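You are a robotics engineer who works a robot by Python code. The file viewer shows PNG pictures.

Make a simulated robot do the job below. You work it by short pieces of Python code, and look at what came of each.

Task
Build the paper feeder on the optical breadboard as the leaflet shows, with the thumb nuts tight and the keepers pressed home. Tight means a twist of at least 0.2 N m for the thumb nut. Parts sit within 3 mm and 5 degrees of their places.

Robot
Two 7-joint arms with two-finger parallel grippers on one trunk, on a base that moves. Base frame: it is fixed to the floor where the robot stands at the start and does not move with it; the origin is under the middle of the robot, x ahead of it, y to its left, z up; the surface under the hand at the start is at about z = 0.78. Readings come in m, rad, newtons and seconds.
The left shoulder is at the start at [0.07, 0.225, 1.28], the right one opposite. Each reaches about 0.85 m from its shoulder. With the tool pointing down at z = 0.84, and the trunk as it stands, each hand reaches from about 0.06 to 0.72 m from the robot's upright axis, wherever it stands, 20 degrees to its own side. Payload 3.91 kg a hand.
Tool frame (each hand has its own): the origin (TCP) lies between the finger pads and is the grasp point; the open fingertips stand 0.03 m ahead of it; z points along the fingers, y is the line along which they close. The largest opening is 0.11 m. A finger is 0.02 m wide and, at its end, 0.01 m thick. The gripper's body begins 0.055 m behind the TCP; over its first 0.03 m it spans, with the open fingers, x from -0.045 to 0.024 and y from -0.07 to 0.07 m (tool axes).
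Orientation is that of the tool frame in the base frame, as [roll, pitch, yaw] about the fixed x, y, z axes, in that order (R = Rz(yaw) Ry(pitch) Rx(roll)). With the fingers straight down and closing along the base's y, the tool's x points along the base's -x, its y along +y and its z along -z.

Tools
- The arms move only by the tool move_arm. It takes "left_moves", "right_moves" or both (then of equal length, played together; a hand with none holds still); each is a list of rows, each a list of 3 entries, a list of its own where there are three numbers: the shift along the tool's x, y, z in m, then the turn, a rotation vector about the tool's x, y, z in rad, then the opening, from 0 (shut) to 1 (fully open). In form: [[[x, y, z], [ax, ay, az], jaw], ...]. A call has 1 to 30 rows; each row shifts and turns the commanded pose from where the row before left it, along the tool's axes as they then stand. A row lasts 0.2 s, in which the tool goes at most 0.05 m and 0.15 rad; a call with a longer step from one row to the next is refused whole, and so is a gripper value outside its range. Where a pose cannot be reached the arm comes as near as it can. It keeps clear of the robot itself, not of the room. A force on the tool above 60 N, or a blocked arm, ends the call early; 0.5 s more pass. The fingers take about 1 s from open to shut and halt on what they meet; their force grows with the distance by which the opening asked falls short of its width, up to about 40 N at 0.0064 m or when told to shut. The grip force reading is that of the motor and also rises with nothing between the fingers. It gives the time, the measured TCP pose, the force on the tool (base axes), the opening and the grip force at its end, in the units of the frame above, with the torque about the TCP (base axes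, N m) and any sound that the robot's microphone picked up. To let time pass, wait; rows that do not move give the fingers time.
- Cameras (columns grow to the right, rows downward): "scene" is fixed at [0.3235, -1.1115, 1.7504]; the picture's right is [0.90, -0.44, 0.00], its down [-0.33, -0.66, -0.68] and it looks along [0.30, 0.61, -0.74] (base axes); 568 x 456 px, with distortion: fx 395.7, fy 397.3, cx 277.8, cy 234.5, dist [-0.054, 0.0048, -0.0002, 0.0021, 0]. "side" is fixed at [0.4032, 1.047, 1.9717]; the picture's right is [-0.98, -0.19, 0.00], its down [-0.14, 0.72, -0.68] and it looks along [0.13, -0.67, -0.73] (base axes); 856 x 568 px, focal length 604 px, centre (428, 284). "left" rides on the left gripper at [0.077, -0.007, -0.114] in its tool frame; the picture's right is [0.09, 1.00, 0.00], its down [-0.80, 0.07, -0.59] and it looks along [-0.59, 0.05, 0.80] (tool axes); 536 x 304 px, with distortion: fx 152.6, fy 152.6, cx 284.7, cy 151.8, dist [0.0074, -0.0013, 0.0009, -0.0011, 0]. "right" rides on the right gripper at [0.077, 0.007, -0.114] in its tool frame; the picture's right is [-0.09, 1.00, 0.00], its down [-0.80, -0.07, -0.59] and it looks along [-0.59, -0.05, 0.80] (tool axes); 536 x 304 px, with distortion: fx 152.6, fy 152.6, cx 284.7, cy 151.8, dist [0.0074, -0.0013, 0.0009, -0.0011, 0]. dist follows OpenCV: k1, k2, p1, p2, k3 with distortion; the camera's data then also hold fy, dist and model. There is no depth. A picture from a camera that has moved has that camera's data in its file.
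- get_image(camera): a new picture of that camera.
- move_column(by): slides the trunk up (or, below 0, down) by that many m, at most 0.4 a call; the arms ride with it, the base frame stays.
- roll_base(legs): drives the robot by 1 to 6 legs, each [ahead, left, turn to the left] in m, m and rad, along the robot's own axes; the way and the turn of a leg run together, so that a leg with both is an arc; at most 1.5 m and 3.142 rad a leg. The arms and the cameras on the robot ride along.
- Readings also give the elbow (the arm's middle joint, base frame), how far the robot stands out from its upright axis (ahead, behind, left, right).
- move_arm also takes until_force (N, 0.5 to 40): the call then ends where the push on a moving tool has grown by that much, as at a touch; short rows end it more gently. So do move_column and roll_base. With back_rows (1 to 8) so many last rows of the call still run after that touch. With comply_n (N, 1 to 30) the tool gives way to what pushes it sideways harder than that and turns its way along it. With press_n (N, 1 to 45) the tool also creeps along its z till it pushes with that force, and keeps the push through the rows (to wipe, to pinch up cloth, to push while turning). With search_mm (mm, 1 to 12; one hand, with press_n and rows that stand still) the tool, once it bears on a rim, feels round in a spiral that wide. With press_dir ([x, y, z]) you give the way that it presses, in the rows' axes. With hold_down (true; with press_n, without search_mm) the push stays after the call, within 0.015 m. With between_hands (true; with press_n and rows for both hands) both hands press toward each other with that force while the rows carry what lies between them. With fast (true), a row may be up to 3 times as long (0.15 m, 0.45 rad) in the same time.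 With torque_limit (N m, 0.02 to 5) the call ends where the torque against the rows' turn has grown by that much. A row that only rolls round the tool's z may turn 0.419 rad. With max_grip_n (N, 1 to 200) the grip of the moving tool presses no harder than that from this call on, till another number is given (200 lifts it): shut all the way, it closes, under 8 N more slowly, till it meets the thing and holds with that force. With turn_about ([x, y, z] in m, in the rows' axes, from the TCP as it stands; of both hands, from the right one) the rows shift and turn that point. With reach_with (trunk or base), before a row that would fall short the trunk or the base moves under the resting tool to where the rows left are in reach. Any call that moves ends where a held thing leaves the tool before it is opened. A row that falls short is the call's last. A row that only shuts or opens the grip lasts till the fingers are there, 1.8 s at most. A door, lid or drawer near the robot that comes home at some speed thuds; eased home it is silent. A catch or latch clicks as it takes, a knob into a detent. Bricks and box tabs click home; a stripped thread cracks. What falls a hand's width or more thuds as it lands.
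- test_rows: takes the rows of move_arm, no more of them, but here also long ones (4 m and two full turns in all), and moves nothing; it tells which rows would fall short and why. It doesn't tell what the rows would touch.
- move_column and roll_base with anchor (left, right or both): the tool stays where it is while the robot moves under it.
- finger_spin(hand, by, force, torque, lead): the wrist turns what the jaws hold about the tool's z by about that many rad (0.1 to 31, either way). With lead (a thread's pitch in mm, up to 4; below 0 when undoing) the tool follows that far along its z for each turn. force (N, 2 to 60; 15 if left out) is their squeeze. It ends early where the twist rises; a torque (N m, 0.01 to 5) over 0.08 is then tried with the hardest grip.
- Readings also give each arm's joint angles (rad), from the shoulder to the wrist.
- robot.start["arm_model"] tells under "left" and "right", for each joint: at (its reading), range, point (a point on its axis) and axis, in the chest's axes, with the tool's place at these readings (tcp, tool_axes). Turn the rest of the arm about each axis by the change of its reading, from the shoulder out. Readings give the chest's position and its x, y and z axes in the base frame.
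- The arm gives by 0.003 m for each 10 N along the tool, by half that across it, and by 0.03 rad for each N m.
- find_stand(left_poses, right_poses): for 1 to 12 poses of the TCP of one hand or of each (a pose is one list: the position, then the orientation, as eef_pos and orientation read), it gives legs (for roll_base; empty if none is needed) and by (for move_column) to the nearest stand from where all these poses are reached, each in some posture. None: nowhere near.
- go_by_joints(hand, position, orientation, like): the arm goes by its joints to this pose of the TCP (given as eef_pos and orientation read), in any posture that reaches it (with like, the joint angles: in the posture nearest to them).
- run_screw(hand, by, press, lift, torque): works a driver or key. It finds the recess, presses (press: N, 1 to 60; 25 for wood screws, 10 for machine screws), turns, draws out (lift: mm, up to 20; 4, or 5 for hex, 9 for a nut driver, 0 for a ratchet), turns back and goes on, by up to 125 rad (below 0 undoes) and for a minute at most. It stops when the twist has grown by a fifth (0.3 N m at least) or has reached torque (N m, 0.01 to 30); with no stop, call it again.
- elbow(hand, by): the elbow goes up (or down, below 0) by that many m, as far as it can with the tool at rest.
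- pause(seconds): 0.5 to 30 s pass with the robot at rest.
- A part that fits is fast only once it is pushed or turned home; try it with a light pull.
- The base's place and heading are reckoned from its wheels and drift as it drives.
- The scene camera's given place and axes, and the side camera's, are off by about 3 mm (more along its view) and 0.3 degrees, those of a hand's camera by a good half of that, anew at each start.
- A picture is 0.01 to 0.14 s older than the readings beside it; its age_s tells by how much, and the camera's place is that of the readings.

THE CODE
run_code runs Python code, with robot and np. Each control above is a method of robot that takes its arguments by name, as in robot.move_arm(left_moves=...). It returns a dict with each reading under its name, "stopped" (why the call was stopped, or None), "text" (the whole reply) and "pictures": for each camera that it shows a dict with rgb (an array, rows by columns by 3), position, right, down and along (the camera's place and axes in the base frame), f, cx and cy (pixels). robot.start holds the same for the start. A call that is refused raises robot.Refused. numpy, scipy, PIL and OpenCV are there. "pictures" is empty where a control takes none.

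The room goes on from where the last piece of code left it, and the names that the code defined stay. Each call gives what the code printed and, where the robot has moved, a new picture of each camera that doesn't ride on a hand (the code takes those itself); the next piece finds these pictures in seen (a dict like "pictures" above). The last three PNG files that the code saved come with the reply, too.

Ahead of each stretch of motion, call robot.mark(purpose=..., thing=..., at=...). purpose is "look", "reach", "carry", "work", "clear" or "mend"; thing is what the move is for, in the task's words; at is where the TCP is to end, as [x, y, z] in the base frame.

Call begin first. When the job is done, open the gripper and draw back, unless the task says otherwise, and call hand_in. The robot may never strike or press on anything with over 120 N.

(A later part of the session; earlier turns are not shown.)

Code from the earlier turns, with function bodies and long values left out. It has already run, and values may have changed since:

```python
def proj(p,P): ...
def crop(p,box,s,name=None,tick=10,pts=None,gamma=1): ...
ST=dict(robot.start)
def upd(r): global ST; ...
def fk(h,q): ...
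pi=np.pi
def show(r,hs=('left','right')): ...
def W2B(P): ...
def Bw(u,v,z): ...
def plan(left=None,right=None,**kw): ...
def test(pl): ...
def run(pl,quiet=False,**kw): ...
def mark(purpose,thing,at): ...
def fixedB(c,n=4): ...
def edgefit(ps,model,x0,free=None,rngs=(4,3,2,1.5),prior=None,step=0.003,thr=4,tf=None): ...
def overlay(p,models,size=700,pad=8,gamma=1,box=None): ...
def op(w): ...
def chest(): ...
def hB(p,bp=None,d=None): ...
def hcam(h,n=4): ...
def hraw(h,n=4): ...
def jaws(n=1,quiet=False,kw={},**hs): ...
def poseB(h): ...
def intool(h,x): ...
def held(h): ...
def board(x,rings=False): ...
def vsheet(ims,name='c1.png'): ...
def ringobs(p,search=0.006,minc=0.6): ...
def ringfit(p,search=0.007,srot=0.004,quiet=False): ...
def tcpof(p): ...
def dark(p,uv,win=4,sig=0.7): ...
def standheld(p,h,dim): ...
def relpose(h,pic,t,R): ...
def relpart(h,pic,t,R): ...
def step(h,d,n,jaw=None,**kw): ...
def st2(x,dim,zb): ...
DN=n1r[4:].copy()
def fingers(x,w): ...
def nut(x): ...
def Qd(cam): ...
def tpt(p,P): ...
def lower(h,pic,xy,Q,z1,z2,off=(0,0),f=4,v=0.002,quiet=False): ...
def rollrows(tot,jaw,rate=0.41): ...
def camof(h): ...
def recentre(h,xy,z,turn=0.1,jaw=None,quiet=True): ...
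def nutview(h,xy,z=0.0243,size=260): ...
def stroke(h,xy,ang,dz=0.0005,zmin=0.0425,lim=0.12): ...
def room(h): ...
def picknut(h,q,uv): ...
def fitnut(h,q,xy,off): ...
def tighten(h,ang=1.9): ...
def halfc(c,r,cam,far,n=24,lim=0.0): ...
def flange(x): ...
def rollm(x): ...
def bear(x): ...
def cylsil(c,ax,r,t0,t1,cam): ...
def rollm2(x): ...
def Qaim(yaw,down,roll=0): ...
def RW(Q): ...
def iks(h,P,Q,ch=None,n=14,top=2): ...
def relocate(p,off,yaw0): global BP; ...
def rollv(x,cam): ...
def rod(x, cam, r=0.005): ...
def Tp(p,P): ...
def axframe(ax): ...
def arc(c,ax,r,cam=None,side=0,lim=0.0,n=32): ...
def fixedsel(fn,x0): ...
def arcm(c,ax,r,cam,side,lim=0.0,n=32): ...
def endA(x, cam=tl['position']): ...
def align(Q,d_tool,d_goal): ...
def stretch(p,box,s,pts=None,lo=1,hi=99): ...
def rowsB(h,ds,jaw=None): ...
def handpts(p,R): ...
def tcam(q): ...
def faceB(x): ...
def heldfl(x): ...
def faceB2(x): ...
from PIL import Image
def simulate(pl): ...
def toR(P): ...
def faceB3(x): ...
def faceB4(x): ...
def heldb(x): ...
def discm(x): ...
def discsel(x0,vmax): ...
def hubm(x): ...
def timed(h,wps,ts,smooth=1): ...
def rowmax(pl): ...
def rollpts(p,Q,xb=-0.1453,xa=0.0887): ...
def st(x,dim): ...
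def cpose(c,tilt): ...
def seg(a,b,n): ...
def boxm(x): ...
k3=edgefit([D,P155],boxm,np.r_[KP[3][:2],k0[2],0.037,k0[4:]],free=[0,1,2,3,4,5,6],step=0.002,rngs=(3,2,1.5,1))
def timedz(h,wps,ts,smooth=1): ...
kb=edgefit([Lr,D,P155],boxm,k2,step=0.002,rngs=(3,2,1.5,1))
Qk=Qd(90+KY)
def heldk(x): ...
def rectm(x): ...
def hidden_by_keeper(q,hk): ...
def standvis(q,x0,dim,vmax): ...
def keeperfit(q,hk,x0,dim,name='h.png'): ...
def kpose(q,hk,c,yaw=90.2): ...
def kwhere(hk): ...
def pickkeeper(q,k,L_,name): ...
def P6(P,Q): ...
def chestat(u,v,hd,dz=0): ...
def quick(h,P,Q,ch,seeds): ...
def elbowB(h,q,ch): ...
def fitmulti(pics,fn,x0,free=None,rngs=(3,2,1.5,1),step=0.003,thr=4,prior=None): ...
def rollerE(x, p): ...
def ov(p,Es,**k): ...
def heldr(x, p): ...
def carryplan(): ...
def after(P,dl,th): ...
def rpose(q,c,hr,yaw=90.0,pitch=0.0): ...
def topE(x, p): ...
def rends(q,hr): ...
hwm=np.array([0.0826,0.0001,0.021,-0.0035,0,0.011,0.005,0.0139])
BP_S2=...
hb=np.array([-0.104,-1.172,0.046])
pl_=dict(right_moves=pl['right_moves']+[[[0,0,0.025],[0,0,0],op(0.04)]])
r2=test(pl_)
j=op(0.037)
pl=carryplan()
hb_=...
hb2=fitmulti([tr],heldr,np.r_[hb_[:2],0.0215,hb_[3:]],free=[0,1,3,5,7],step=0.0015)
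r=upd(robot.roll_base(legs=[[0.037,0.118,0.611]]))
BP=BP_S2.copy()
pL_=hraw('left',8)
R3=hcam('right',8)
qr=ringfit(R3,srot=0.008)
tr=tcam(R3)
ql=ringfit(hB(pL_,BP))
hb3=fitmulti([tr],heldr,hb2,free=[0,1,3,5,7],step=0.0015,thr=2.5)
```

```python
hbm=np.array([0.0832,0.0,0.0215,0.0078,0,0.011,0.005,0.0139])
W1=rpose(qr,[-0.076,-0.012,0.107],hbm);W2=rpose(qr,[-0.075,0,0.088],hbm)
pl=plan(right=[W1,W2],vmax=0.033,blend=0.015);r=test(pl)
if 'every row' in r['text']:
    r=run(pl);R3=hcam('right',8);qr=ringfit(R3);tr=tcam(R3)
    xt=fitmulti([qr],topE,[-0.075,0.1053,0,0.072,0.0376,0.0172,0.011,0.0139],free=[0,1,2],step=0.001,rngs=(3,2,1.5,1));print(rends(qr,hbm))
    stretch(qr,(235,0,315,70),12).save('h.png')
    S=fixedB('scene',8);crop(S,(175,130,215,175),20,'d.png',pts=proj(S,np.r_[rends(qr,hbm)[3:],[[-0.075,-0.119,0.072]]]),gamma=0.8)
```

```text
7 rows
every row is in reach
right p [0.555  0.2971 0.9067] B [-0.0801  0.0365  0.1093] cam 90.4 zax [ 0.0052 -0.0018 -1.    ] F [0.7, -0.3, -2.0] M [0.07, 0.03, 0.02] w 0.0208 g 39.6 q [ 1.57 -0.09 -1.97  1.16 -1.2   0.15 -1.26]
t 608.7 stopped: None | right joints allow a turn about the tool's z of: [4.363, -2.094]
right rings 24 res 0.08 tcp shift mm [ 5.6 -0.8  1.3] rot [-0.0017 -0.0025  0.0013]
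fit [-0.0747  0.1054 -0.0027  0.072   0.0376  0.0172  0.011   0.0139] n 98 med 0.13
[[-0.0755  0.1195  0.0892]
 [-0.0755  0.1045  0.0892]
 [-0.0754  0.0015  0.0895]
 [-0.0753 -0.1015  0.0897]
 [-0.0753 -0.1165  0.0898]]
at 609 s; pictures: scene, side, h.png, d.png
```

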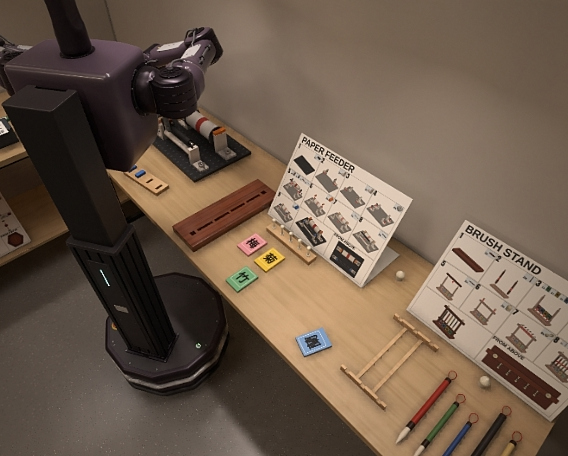

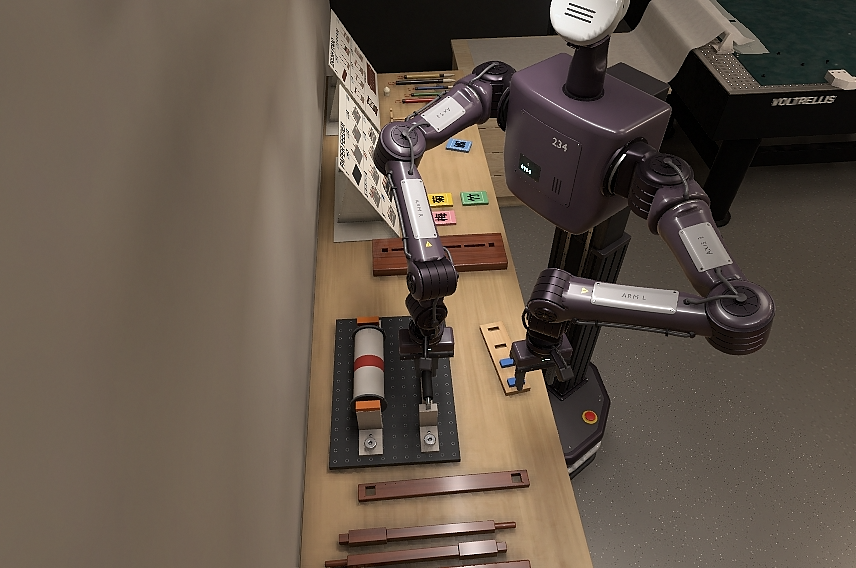

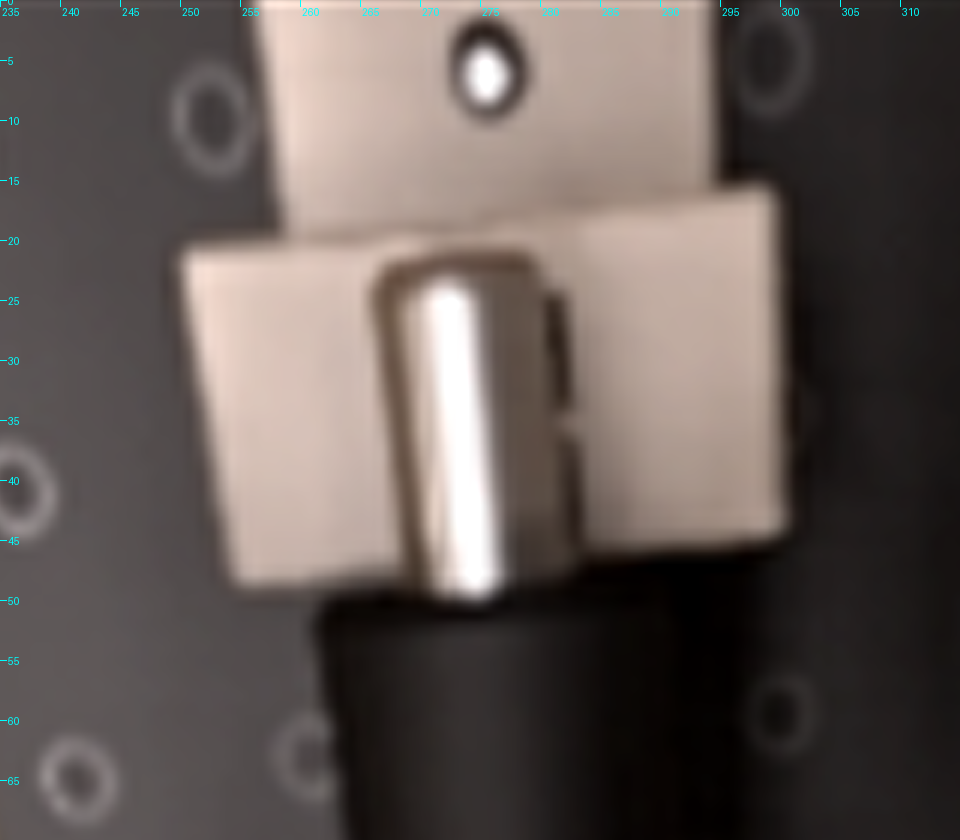

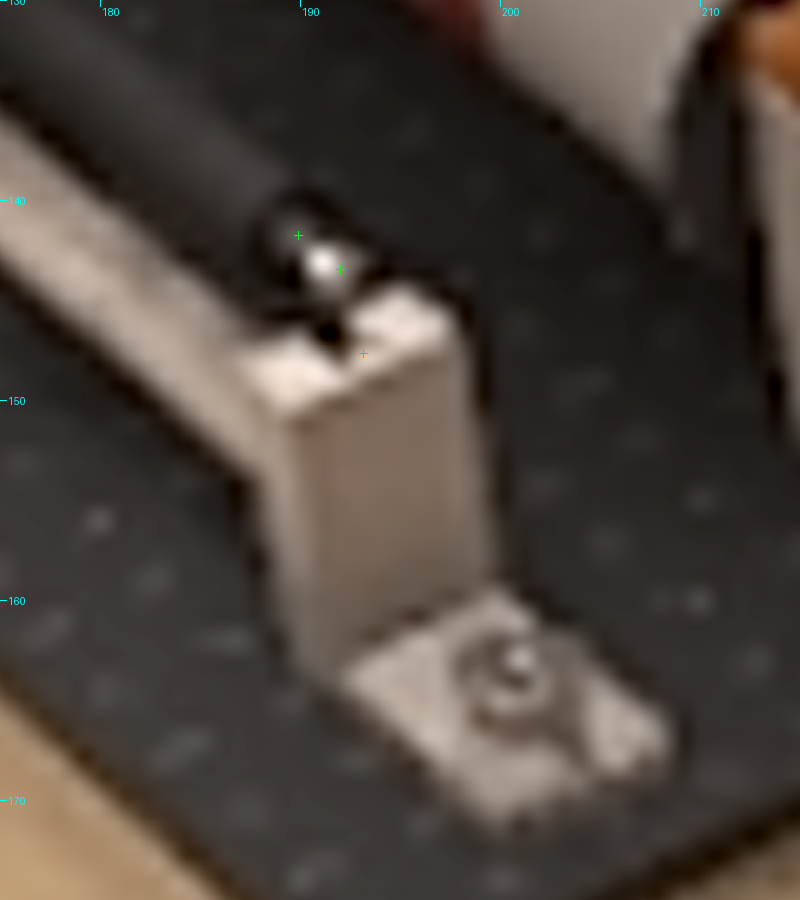

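```python
ds=[[0.0007,-0.0015,-0.003],[0,0,-0.004],[0,0,-0.003]]+[[0,0,-0.002]]*4+[[0,0,-0.004]]*3+[[0,0,-0.0015]]*5
r=run({'right_moves':rowsB('right',ds)},until_force=5)
R3=hcam('right',8);qr=ringfit(R3);print(rends(qr,hbm))
stretch(qr,(225,0,325,70),10).save('h.png')
S=fixedB('scene',8);crop(S,(165,115,225,175),14,'d.png',gamma=0.8)
```

```text
right p [0.5565 0.2939 0.8745] B [-0.0794  0.0331  0.0771] cam 90.4 zax [ 0.0057 -0.0038 -1.    ] F [1.3, -0.8, -2.6] M [-0.01, 0.0, -0.03] w 0.0208 g 40.0 q [ 1.5  -0.11 -2.01  1.1  -1.15  0.13 -1.29]
t 612.1 stopped: stopped in row 15 (right hand): the force on the tool changed by as much as was asked; the commanded pose now lies on the row's line, as far along as the tool got | right joints allow a turn about the tool's z of: [4.538, -2.094] stopped in row 15 (right hand): the force on the tool changed by as much as was asked; the commanded pose now lies on the row's line, as far along as the tool got
right rings 26 res 0.11 tcp shift mm [4.3 0.  1.1] rot [-0.0022 -0.0033 -0.0003]
[[-0.0746  0.1167  0.056 ]
 [-0.0746  0.1017  0.0561]
 [-0.0746 -0.0013  0.0567]
 [-0.0746 -0.1043  0.0573]
 [-0.0746 -0.1193  0.0574]]
at 612 s; pictures: scene, side, h.png, d.png
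```

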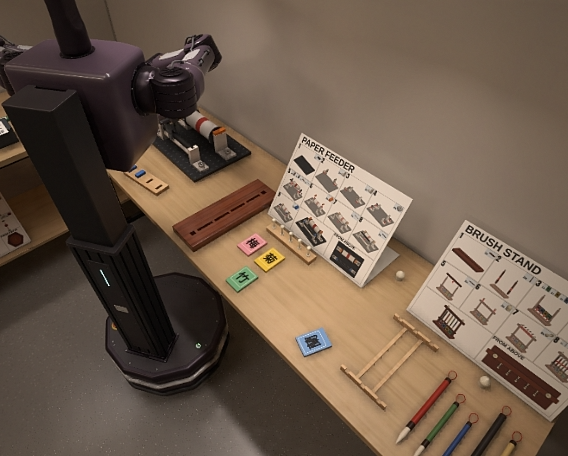

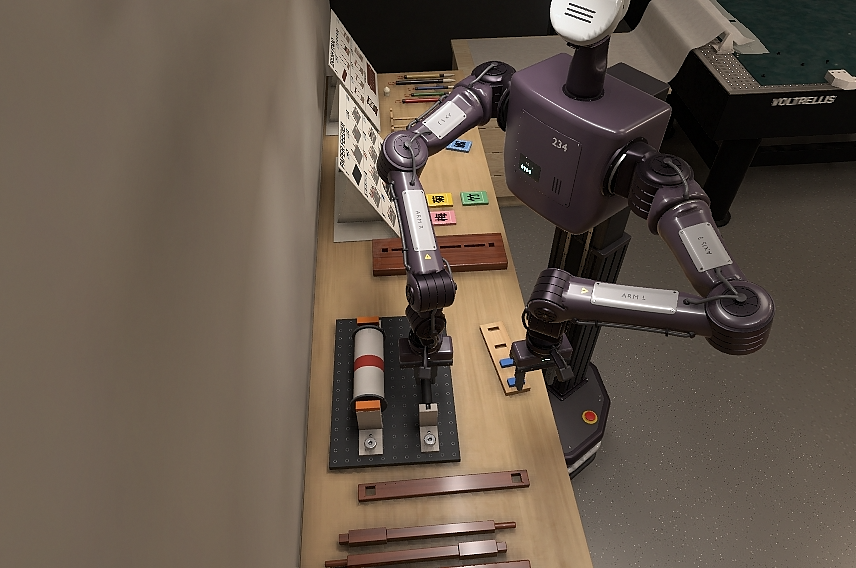

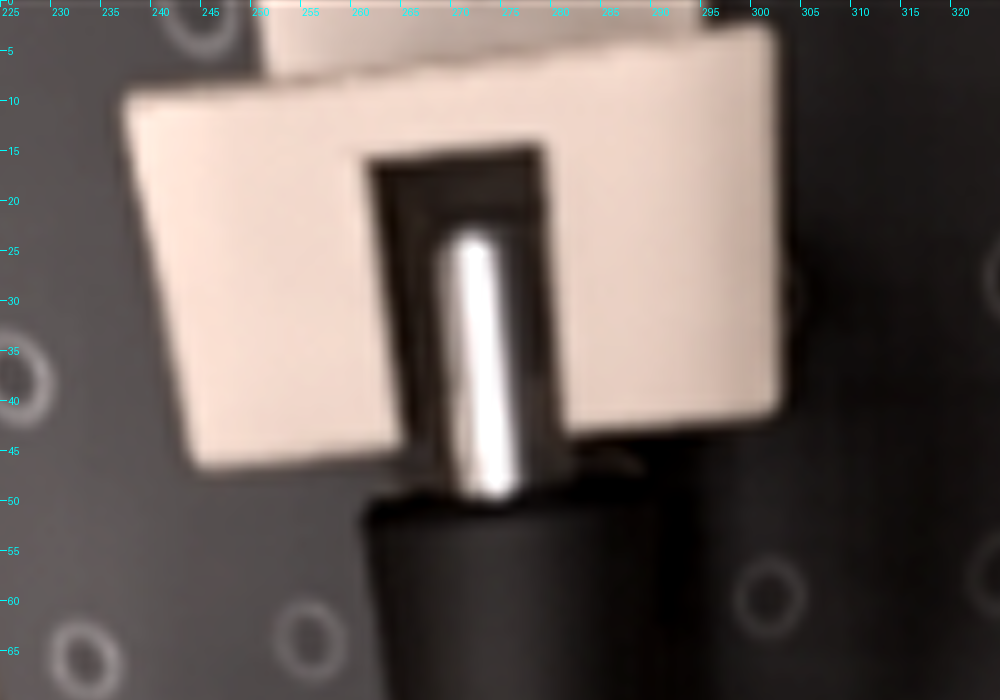

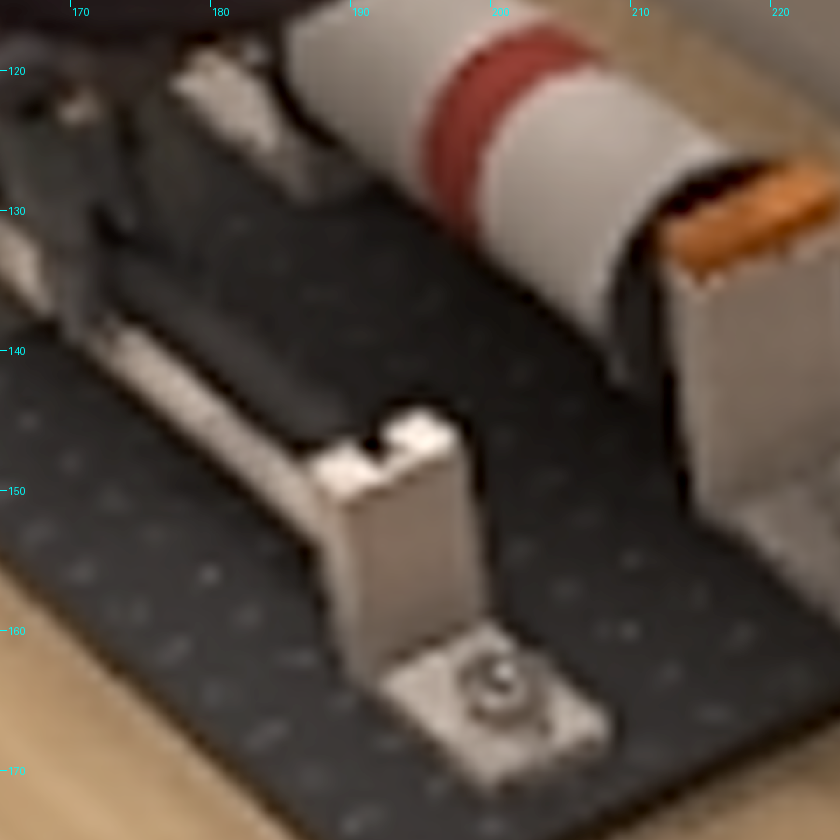

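```python
pR,QR=poseB('right');mark('clear','black roller',Bw(-0.12,-0.38,0.15));r=jaws(right=op(0.04),quiet=True);print(ST['right_grip_width'])
kb3=edgefit([ql,fixedB('side',6)],boxm,np.r_[k3[:2],0.1745,kb[3:]],free=[0,1],step=0.002,rngs=(2,1.5,1))
hk_=np.array([kb3[0],kb3[1],0.055])-[0.003,-0.001,0]
pl=plan(right=[(Bw(*(pR+[0,0,0.05])),None,None),(Bw(-0.09,-0.10,0.145),RW(Qd(80)),op(0.06)),(Bw(-0.12,-0.38,0.15),RW(Qd(48)),op(0.08))],
        left=[(Bw(*(hk_+[0,0.01,0.03])),RW(Qk),op(0.054)),(Bw(*hk_),RW(Qk),None)],vmax=0.04,blend=0.025);r=test(pl)
S_=simulate(pl)
for (p1,Q1),(p2,Q2) in zip(S_['left'],S_['right']): print(p1,p2)
if 'every row' in r['text']:
    mark('reach','blue keeper',Bw(*hk_));r=run(pl);L=hcam('left',8);Lr=ringfit(L)
    kc=edgefit([Lr],boxm,kb3,free=[0,1,2],step=0.002,rngs=(3,2,1.5,1));overlay(Lr,[boxm(kc)],pad=25,size=900).save('h.png')
    D=fixedB('side',8);crop(D,(395,300,460,440),7,'d.png',gamma=0.8)
```

```text
0.0402
fit [-0.2845  0.0184  0.1745  0.0375  0.0178  0.0092 -0.0011] n 165 med 0.13
13 rows
right hand would fall short: row 12, 13 (row 12: joint 4, 5 at its end (1 is at the shoulder); short by 0.028 m and 0.052 rad; the last pose is in reach with the trunk moved by 0.05 m; with reach_with the robot looks for a place from which the rows are in reach)
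[-0.304   0.0946  0.1353] [-0.0788  0.0334  0.0769]
[-0.303   0.0909  0.1324] [-0.0789  0.0331  0.0963]
[-0.3011  0.0834  0.1266] [-0.0799  0.0216  0.1256]
[-0.2993  0.0759  0.1209] [-0.0829 -0.014   0.1332]
[-0.2974  0.0684  0.1151] [-0.086  -0.0523  0.1385]
[-0.2955  0.061   0.1093] [-0.0893 -0.0906  0.1434]
[-0.2936  0.0535  0.1036] [-0.0931 -0.1292  0.1455]
[-0.2917  0.046   0.0978] [-0.0973 -0.1677  0.1462]
[-0.2899  0.0386  0.0919] [-0.1014 -0.2063  0.1469]
[-0.2885  0.0324  0.0852] [-0.1055 -0.2449  0.1476]
[-0.2877  0.0275  0.0775] [-0.1097 -0.2835  0.1483]
[-0.2875  0.024   0.0687] [-0.1138 -0.3221  0.149 ]
[-0.2875  0.021   0.0596] [-0.1179 -0.3607  0.1497]
[-0.2875  0.0194  0.055 ] [-0.12 -0.38  0.15]
at 613 s; pictures: scene, side
```

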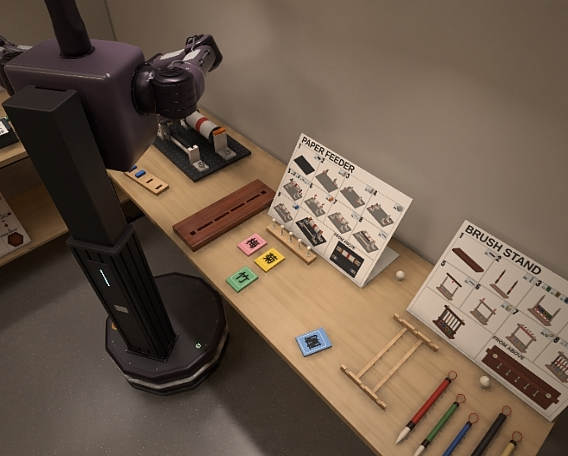

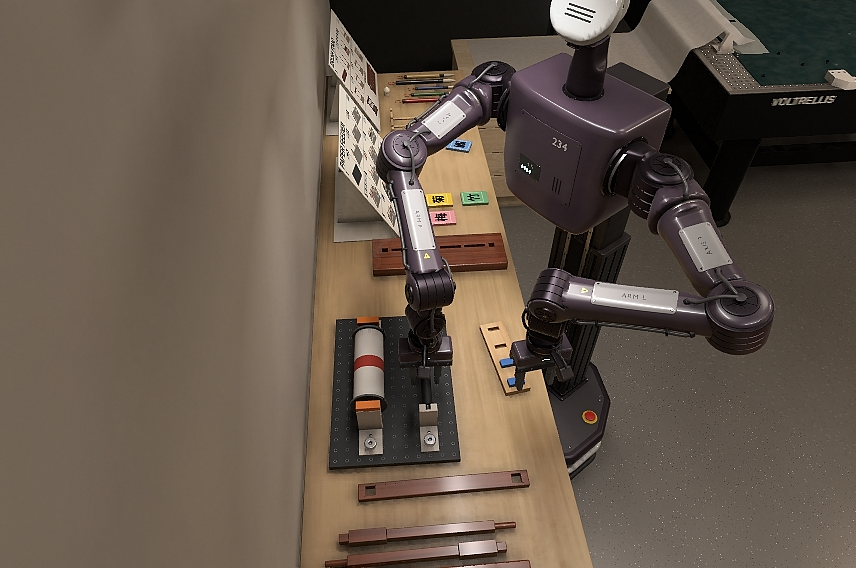

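```python
pl=plan(right=[(Bw(*(pR+[0,0,0.05])),None,None),(Bw(-0.075,-0.10,0.145),RW(Qd(82)),op(0.06)),(Bw(-0.04,-0.37,0.125),RW(Qd(50)),op(0.08))],
        left=[(Bw(*(hk_+[0,0.01,0.03])),RW(Qk),op(0.054)),(Bw(*hk_),RW(Qk),None)],vmax=0.04,blend=0.025);r=test(pl)
ch=chest();b=quick('right',[-0.04,-0.37,0.125],Qd(50),ch,[[1.5,0.6,-1.9,2.0,-1.2,-0.1,-0.9]]);print(b,W2B(ch[0]+fk('right',b[2])[2][3]@ch[1].T))
if 'every row' in r['text']:
    mark('reach','blue keeper',Bw(*hk_));r=run(pl);L=hcam('left',8);Lr=ringfit(L)
    kc=edgefit([Lr],boxm,kb3,free=[0,1,2],step=0.002,rngs=(3,2,1.5,1));overlay(Lr,[boxm(kc)],pad=25,size=900).save('h.png')
    D=fixedB('side',8);crop(D,(395,300,460,440),7,'d.png',gamma=0.8)
```

```text
13 rows
every row is in reach
(np.float64(0.1), np.float64(0.21), array([ 1.53,  1.4 , -1.94,  2.3 , -1.26, -0.28, -0.98])) [-0.0431 -0.6421  0.4765]
left p [0.3596 0.2303 0.8538] B [-0.2857  0.0169  0.0564] cam 99.9 zax [-0.0005 -0.0002 -1.    ] F [-0.1, 0.0, -0.8] M [0.02, 0.02, 0.03] w 0.0535 g 0.1 q [ 1.28  0.82 -1.92  2.09 -1.17 -0.44  0.78]
right p [ 0.6905 -0.0897  0.9245] B [-0.0382 -0.3712  0.1271] cam 50.2 zax [ 0.0001 -0.0034 -1.    ] F [-0.2, -0.4, 0.0] M [-0.02, 0.02, 0.03] w 0.0814 g 0.0 q [ 1.68  1.38 -2.13  2.31 -1.22 -0.28 -0.96]
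t 616.6 stopped: None | left joints allow a turn about the tool's z of: [4.014, -2.269] right joints allow a turn about the tool's z of: [3.84, -2.094]
left rings 15 res 0.12 tcp shift mm [ 4.4 -2.3 -1. ] rot [ 0.0043 -0.0032  0.0019]
fit [-0.2843  0.0178  0.1844  0.0375  0.0178  0.0092 -0.0011] n 85 med 0.18
at 617 s; pictures: scene, side, h.png, d.png
```

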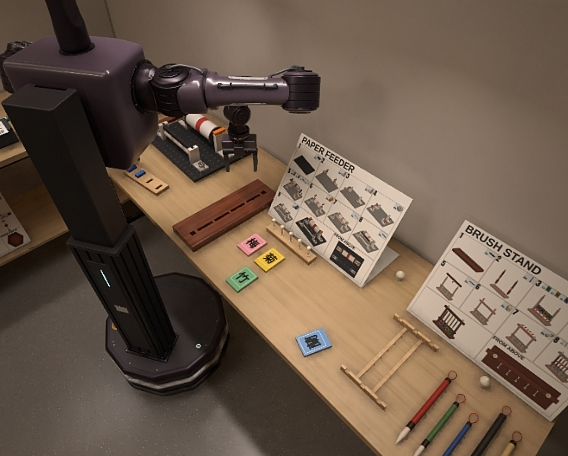

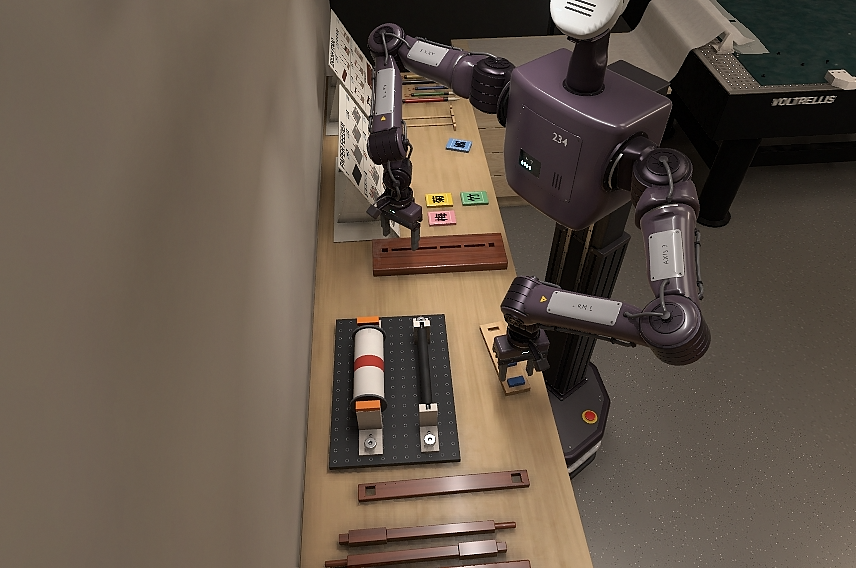

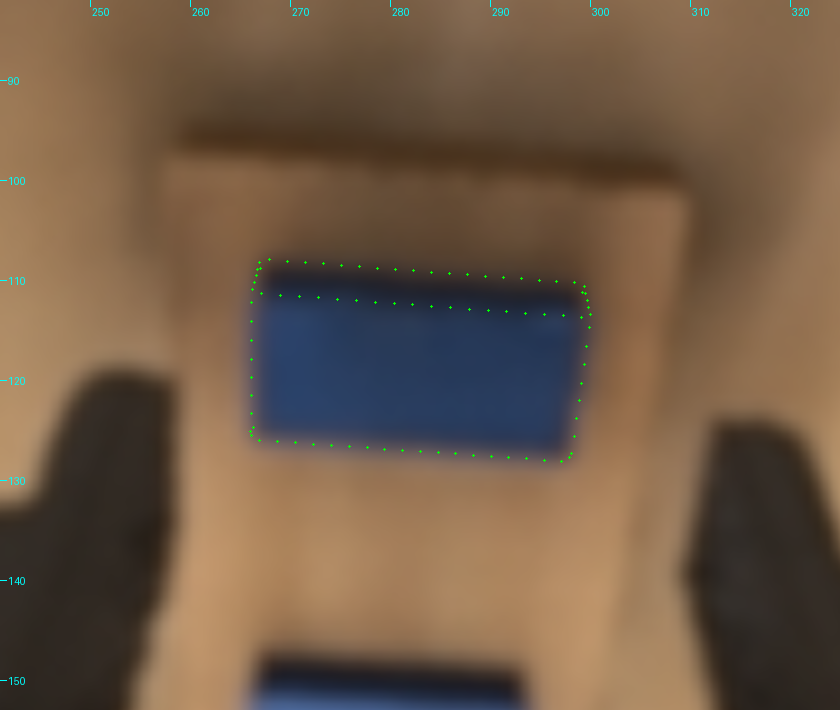

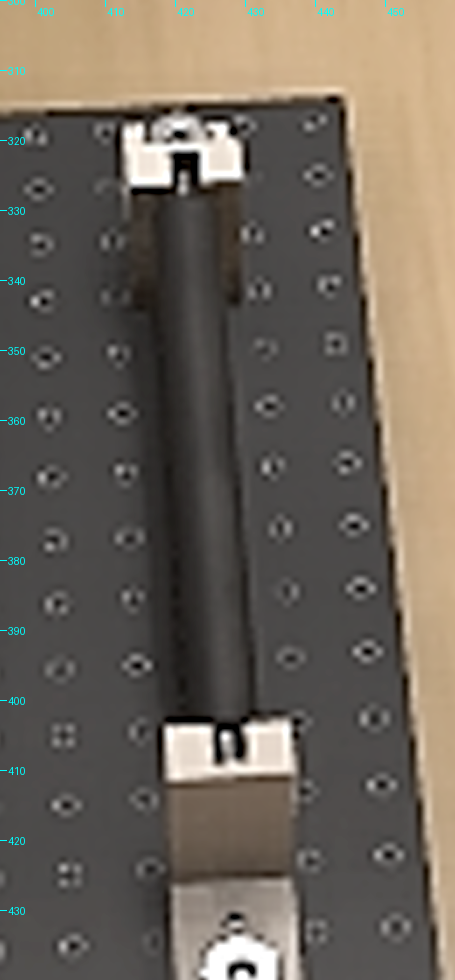

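```python
def pickkeeper(q,k,L_,name,z=0.031):
    a=relpose('left',q,[k[0],k[1],z],Qk);a0=relpose('left',q,[k[0],k[1],z+0.013],Qk)
    mark('reach',name,a[0])
    run(plan(left=[(a0[0],a0[1],op(L_+0.014)),(a[0],a[1],op(L_+0.013))],vmax=0.014,blend=0.01),quiet=True)
    jaws(left=0.0)
    L=hcam('left',8);t,Q=tcpof(ringfit(L));print('tcp',t,tcpof(L)[0])
    return edgefit([tcam(L)],heldk,[0,0,t[2]-0.009,0,L_,0.018,0.010],free=[0,1,3],step=0.002,rngs=(3,2,1.5))
hk3=pickkeeper(Lr,kc,0.0375,'blue keeper')
pL,QL=poseB('left');OL=np.array([0.0035,-0.0005,0.0005])
hv=np.array([-0.075,0.113-hk3[0],0.072+0.015+hk3[2]+0.01])-OL
pl=plan(left=[(Bw(*(pL+[0,0,0.04])),None,None),(Bw(-0.20,0.055,0.122),RW(Qd(96)),None),(Bw(hv[0]-0.015,hv[1]-0.004,0.134),RW(Qd(90.2)),None),(Bw(*hv),RW(Qd(90.2)),None)],vmax=0.036,blend=0.02);r=test(pl)
for p1,Q1 in simulate(pl)['left']: print(p1,end=' | ')
if 'every row' in r['text'] and abs(ST['left_grip_width']-0.0367)<0.002:
    mark('carry','blue keeper',Bw(*hv));r=run(pl);L=hcam('left',8);Lr=ringfit(L)
    Image.fromarray(L['rgb'].astype(np.uint8)).resize((1072,608),Image.LANCZOS).save('s.png')
    hk3,xs,top=keeperfit(Lr,hk3,[-0.075,0.1625,0,pi/2],DN)
```

```text
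left p [0.3549 0.2322 0.8289] B [-0.2898  0.0199  0.0315] cam 99.9 zax [-0.0004 -0.0056 -1.    ] F [0.0, -0.5, 1.4] M [-0.01, 0.01, -0.01] w 0.0369 g 39.9 q [ 1.24  0.83 -1.92  2.05 -1.12 -0.46  0.71]
t 618.8 stopped: None | left joints allow a turn about the tool's z of: [3.84, -2.269]
left rings 15 res 0.11 tcp shift mm [ 4.7 -1.5  0.2] rot [-0.0002  0.0072 -0.0011]
tcp [-0.2838  0.0195  0.0321] [-0.2885  0.021   0.0319]
fit [-0.0021 -0.0003  0.0231 -0.0016  0.0375  0.018   0.01  ] n 77 med 0.12
10 rows
every row is in reach
[-0.2885  0.021   0.0319] | [-0.2885  0.021   0.048 ] | [-0.2803  0.0242  0.0748] | [-0.2551  0.0338  0.0908] | [-0.2286  0.044   0.1058] | [-0.2018  0.0548  0.1194] | [-0.1739  0.0689  0.1249] | [-0.1456  0.0839  0.1281] | [-0.1173  0.099   0.1313] | [-0.09    0.1124  0.13  ] | [-0.0785  0.1156  0.1196] | left p [0.5368 0.3724 0.9155] B [-0.0804  0.114   0.1181] cam 90.9 zax [-0.0001 -0.0021 -1.    ] F [-0.5, 0.1, 0.2] M [0.0, 0.0, 0.0] w 0.0369 g 39.8 q [ 1.57  0.41 -1.91  1.34 -1.24  0.07  0.35]
t 621.4 stopped: None | left joints allow a turn about the tool's z of: [3.665, -2.793]
left rings 25 res 0.16 tcp shift mm [ 6.  -1.7 -0.3] rot [-0.0017  0.0004 -0.0032]
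fit [-0.0027 -0.0001  0.0231  0.0018  0.0375  0.018   0.01  ] n 76 med 0.17
fit [-0.0748  0.1633  0.      1.5737] n 177 med 0.31
upright top [-0.0746  0.1146  0.0718] yaw 90.16 keeper bottom [-0.0741  0.1116  0.0856] diff mm [ -0.5   3.  -13.7] tool yaw 90.64 z [-0.0025 -0.003  -1.    ]
at 621 s; pictures: scene, side, s.png, h.png
```

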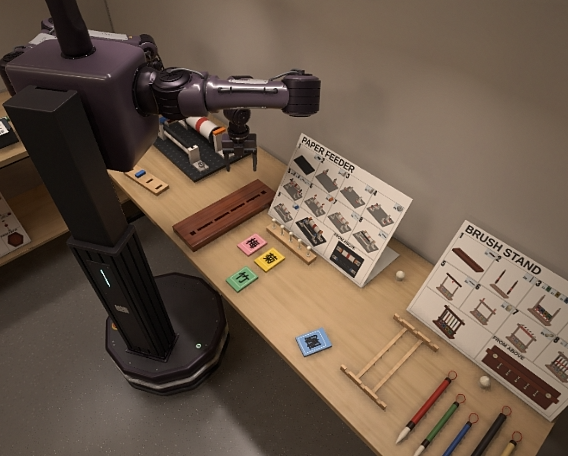

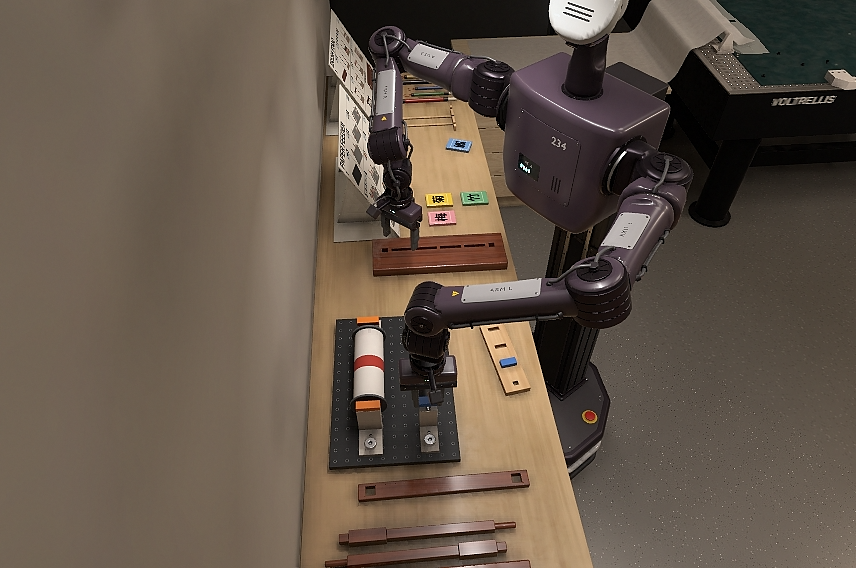

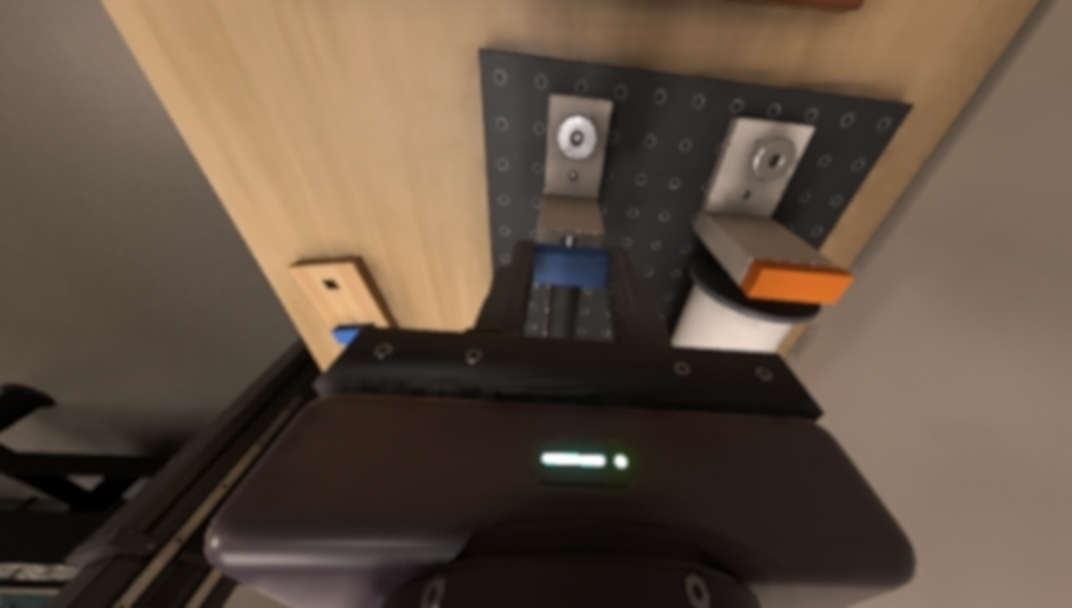

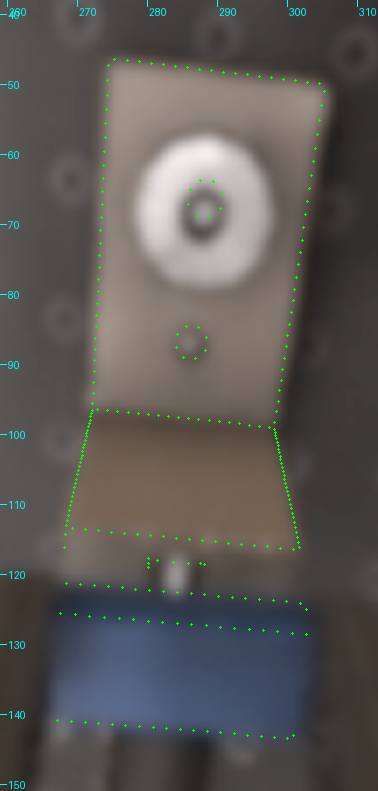

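```python
mark('work','blue keeper',Bw(-0.0785,0.1155,0.105))
ds=[[-0.0006,0.0012,-0.002]]+[[0,0,-0.0015]]*12
rows=rowsB('left',ds);rows[0][1]=[0,0,0.007]
r=run({'left_moves':rows},until_force=12)
Lr,hk3=kwhere(hk3);stretch(Lr,(245,85,325,150),11).save('h.png')
```

```text
left p [0.5366 0.3757 0.9017] B [-0.0798  0.1173  0.1043] cam 90.4 zax [-0.0045 -0.0011 -1.    ] F [-0.1, 0.6, 1.5] M [0.01, 0.05, 0.02] w 0.0369 g 39.7 q [ 1.54  0.4  -1.92  1.31 -1.22  0.06  0.32]
t 624.6 stopped: stopped in row 13 (left hand): the force on the tool changed by as much as was asked; the commanded pose now lies on the row's line, as far along as the tool got | left joints allow a turn about the tool's z of: [3.665, -2.793] heard: snap stopped in row 13 (left hand): the force on the tool changed by as much as was asked; the commanded pose now lies on the row's line, as far along as the tool got
fit [-0.0028 -0.0001  0.0231  0.0029  0.0375  0.018   0.01  ] n 83 med 0.12
keeper bottom [-0.0748  0.1137  0.0717]
at 625 s; pictures: scene, side, h.png
```

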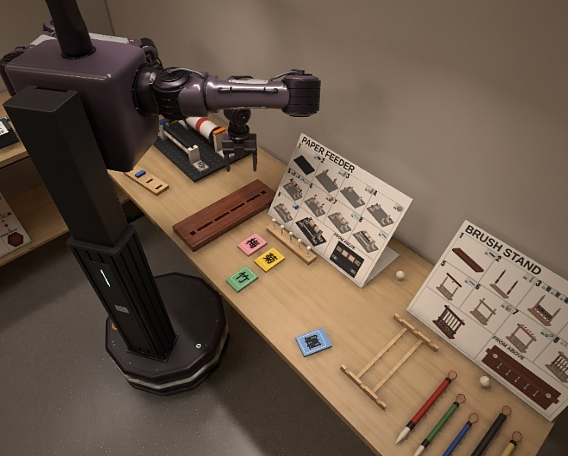

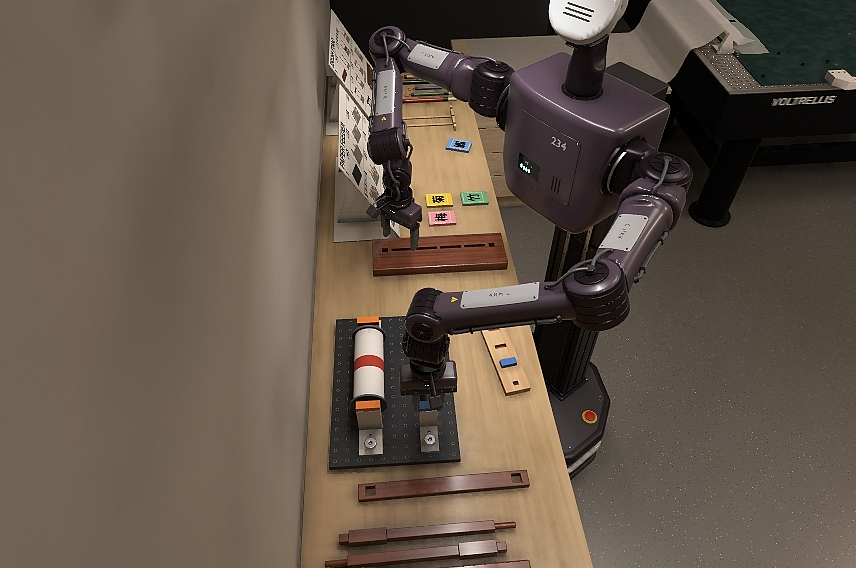

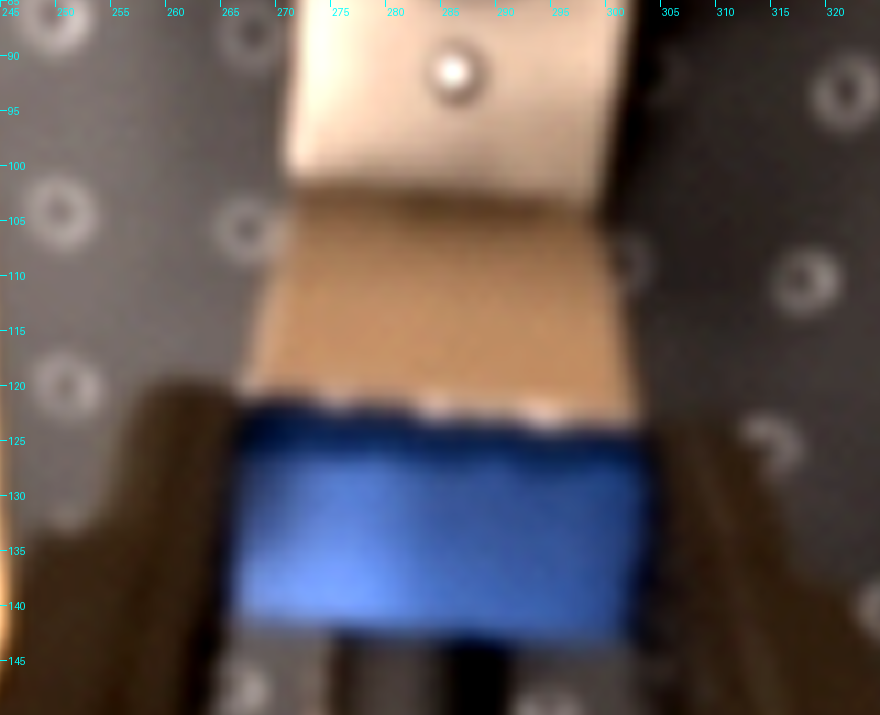

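```python
r=run({'left_moves':[[[0,0,-0.0007],[0,0,0],0.0]]*6},until_force=4.5)
Lr,hk3=kwhere(hk3)
if r['stopped']:
    pL,QL=poseB('left');mark('clear','blue keeper',Bw(*(pL+[0,0,0.03])));r=jaws(left=op(0.054),quiet=True);print(ST['left_grip_width'])
    hk_=np.array([kb[0],kb[1],0.055])-[0.0045,-0.002,0]
    pl=plan(left=[(Bw(*(pL+[0,0,0.03])),None,None),(Bw(hk_[0]+0.04,hk_[1]+0.03,0.11),RW(Qd(98)),None),(Bw(*hk_),RW(Qk),op(0.053))],vmax=0.04,blend=0.02);r=test(pl)
    for p1,Q1 in simulate(pl)['left']: print(p1,end=' | ')
    if 'every row' in r['text']:
        mark('reach','blue keeper',Bw(*hk_));r=run(pl);L=hcam('left',8);Lr=ringfit(L)
        kc=edgefit([Lr],boxm,kb,free=[0,1,2],step=0.002,rngs=(3,2,1.5,1));overlay(Lr,[boxm(kc)],pad=25,size=900).save('h.png')
```

```text
left p [0.5365 0.3757 0.9017] B [-0.0799  0.1173  0.1043] cam 90.4 zax [-0.002  -0.0026 -1.    ] F [-0.5, -0.5, -1.4] M [0.01, 0.01, 0.0] w 0.0369 g 40.0 q [ 1.54  0.4  -1.92  1.31 -1.22  0.06  0.33]
t 626.1 stopped: stopped in row 5 (left hand): the force on the tool changed by as much as was asked; the commanded pose now lies on the row's line, as far along as the tool got | left joints allow a turn about the tool's z of: [3.665, -2.793] stopped in row 5 (left hand): the force on the tool changed by as much as was asked; the commanded pose now lies on the row's line, as far along as the tool got
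fit [-0.0029 -0.0001  0.0231  0.0024  0.0375  0.018   0.01  ] n 83 med 0.13
keeper bottom [-0.0748  0.1136  0.0717]
0.0536
9 rows
every row is in reach
[-0.08    0.1167  0.1052] | [-0.0789  0.1173  0.1241] | [-0.1     0.1012  0.1316] | [-0.1305  0.0781  0.1269] | [-0.1611  0.0551  0.1222] | [-0.1916  0.032   0.1174] | [-0.2221  0.0089  0.1127] | [-0.2485 -0.0109  0.0977] | [-0.2692 -0.0265  0.0693] | [-0.2796 -0.0343  0.055 ] | left p [0.3759 0.1821 0.8509] B [-0.2811 -0.0337  0.0535] cam 99.8 zax [ 0.0042  0.0018 -1.    ] F [0.7, -0.7, 0.6] M [0.03, 0.0, -0.01] w 0.0536 g 0.1 q [ 1.4   0.62 -2.05  2.14 -1.14 -0.43  1.02]
t 629.1 stopped: None | left joints allow a turn about the tool's z of: [4.189, -2.094]
left rings 14 res 0.05 tcp shift mm [5.  0.  0.2] rot [ 0.0003  0.0002 -0.0007]
fit [-0.2747 -0.0364  0.1828  0.0375  0.0178  0.0092 -0.0011] n 85 med 0.12
at 629 s; pictures: scene, side, h.png
```

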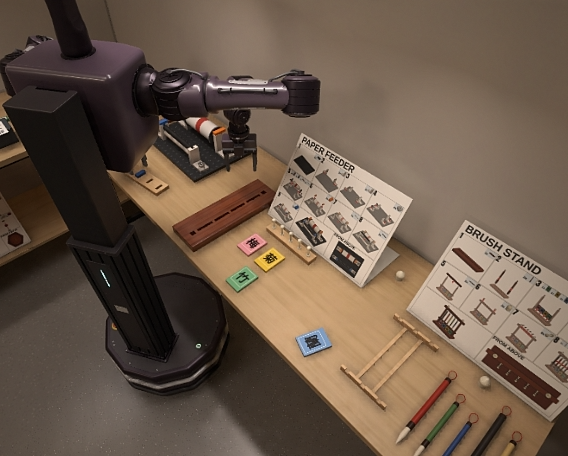

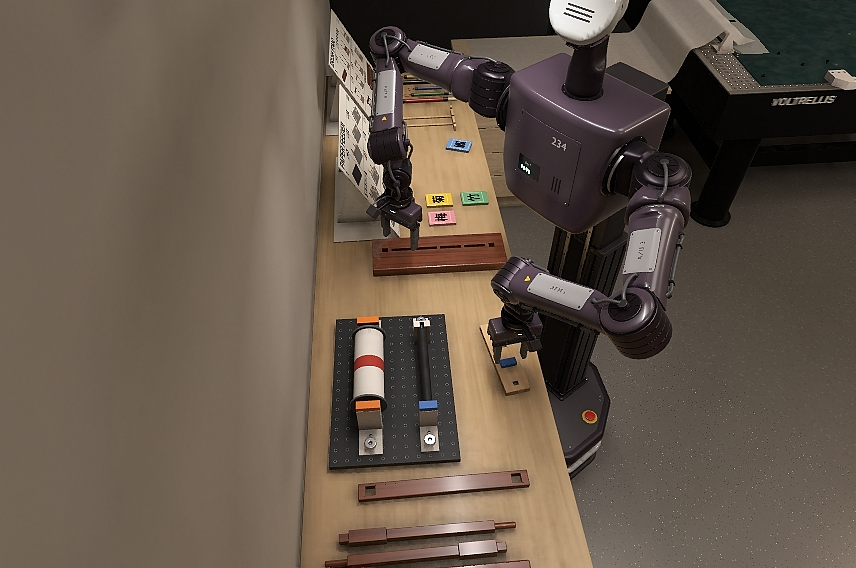

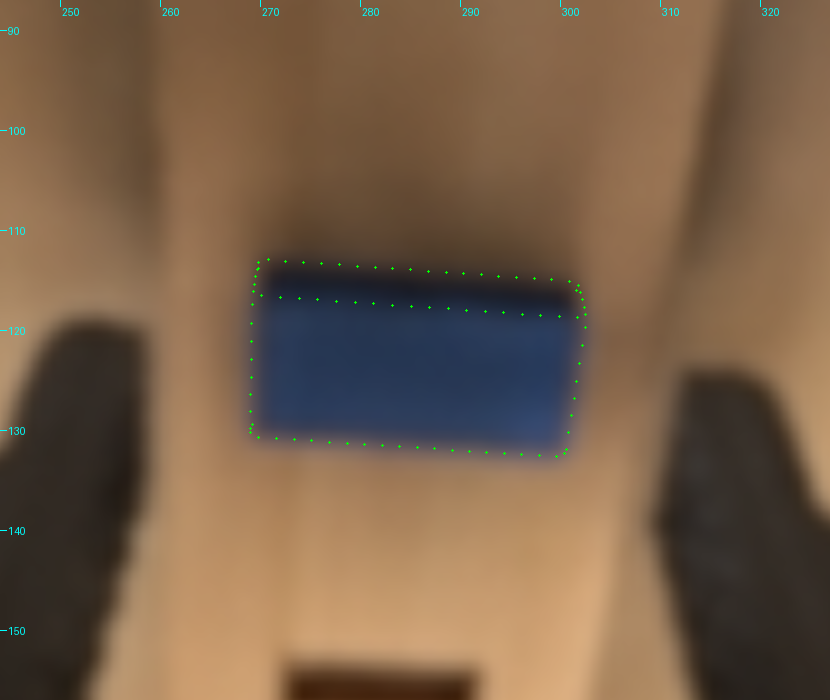

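```python
hk4=pickkeeper(Lr,kc,0.0375,'blue keeper')
pL,QL=poseB('left');OL=np.array([0.005,-0.001,0.0003])
hv=np.array([-0.0745,-0.1128-hk4[0],0.072+0.015+hk4[2]+0.01])-OL
pl=plan(left=[(Bw(*(pL+[0,0,0.04])),None,None),(Bw(-0.20,-0.066,0.12),RW(Qd(96)),None),(Bw(hv[0]-0.015,hv[1]+0.005,0.133),RW(Qd(90.2)),None),(Bw(*hv),RW(Qd(90.2)),None)],vmax=0.036,blend=0.02);r=test(pl)
for p1,Q1 in simulate(pl)['left']: print(p1,end=' | ')
if 'every row' in r['text'] and abs(ST['left_grip_width']-0.0367)<0.002:
    mark('carry','blue keeper',Bw(*hv));r=run(pl);L=hcam('left',8);Lr=ringfit(L)
    Image.fromarray(L['rgb'].astype(np.uint8)).resize((1072,608),Image.LANCZOS).save('s.png')
    hk4,xs,top=keeperfit(Lr,hk4,[-0.0745,-0.1625,0,-pi/2],DN)
```

```text
left p [0.3774 0.1811 0.8274] B [-0.2798 -0.0351  0.03  ] cam 100.2 zax [-0.0051 -0.0022 -1.    ] F [-0.4, 0.3, 1.3] M [-0.02, -0.04, 0.02] w 0.0367 g 39.5 q [ 1.34  0.59 -2.08  2.06 -1.08 -0.45  0.97]
t 631.3 stopped: None | left joints allow a turn about the tool's z of: [4.189, -2.094]
left rings 15 res 0.08 tcp shift mm [ 3.5 -0.7 -0. ] rot [-0.0008  0.0084 -0.001 ]
tcp [-0.2739 -0.0359  0.032 ] [-0.2775 -0.0352  0.0321]
fit [-0.0013 -0.      0.023  -0.0016  0.0375  0.018   0.01  ] n 79 med 0.08
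9 rows
every row is in reach
[-0.2775 -0.0352  0.0321] | [-0.2775 -0.0352  0.0489] | [-0.268  -0.039   0.0768] | [-0.2417 -0.0494  0.0942] | [-0.2144 -0.0603  0.111 ] | [-0.1852 -0.0715  0.1217] | [-0.1538 -0.0833  0.1257] | [-0.1224 -0.095   0.1296] | [-0.092  -0.1063  0.1298] | [-0.0795 -0.1105  0.1197] | left p [0.5877 0.1539 0.9156] B [-0.0816 -0.1103  0.1182] cam 90.2 zax [ 0.0025 -0.0035 -1.    ] F [0.0, 0.3, -0.3] M [0.0, 0.01, -0.02] w 0.0367 g 40.2 q [ 1.58  0.02 -1.94  1.54 -1.19  0.02  0.92]
t 633.7 stopped: None | left joints allow a turn about the tool's z of: [3.491, -2.094]
left rings 31 res 0.15 tcp shift mm [ 3.4 -2.2 -0.5] rot [ 0.0005 -0.0063 -0.0017]
fit [-0.0012 -0.0002  0.023  -0.0036  0.0375  0.018   0.01  ] n 74 med 0.18
fit [-0.0812 -0.1626  0.     -1.7158] n 85 med 0.14
upright top [-0.0741 -0.1145  0.0718] yaw -98.31 keeper bottom [-0.0781 -0.112   0.0867] diff mm [  3.9  -2.4 -14.8] tool yaw 90.03 z [ 0.0104 -0.0047 -0.9999]
at 634 s; pictures: scene, side, s.png, h.png
```

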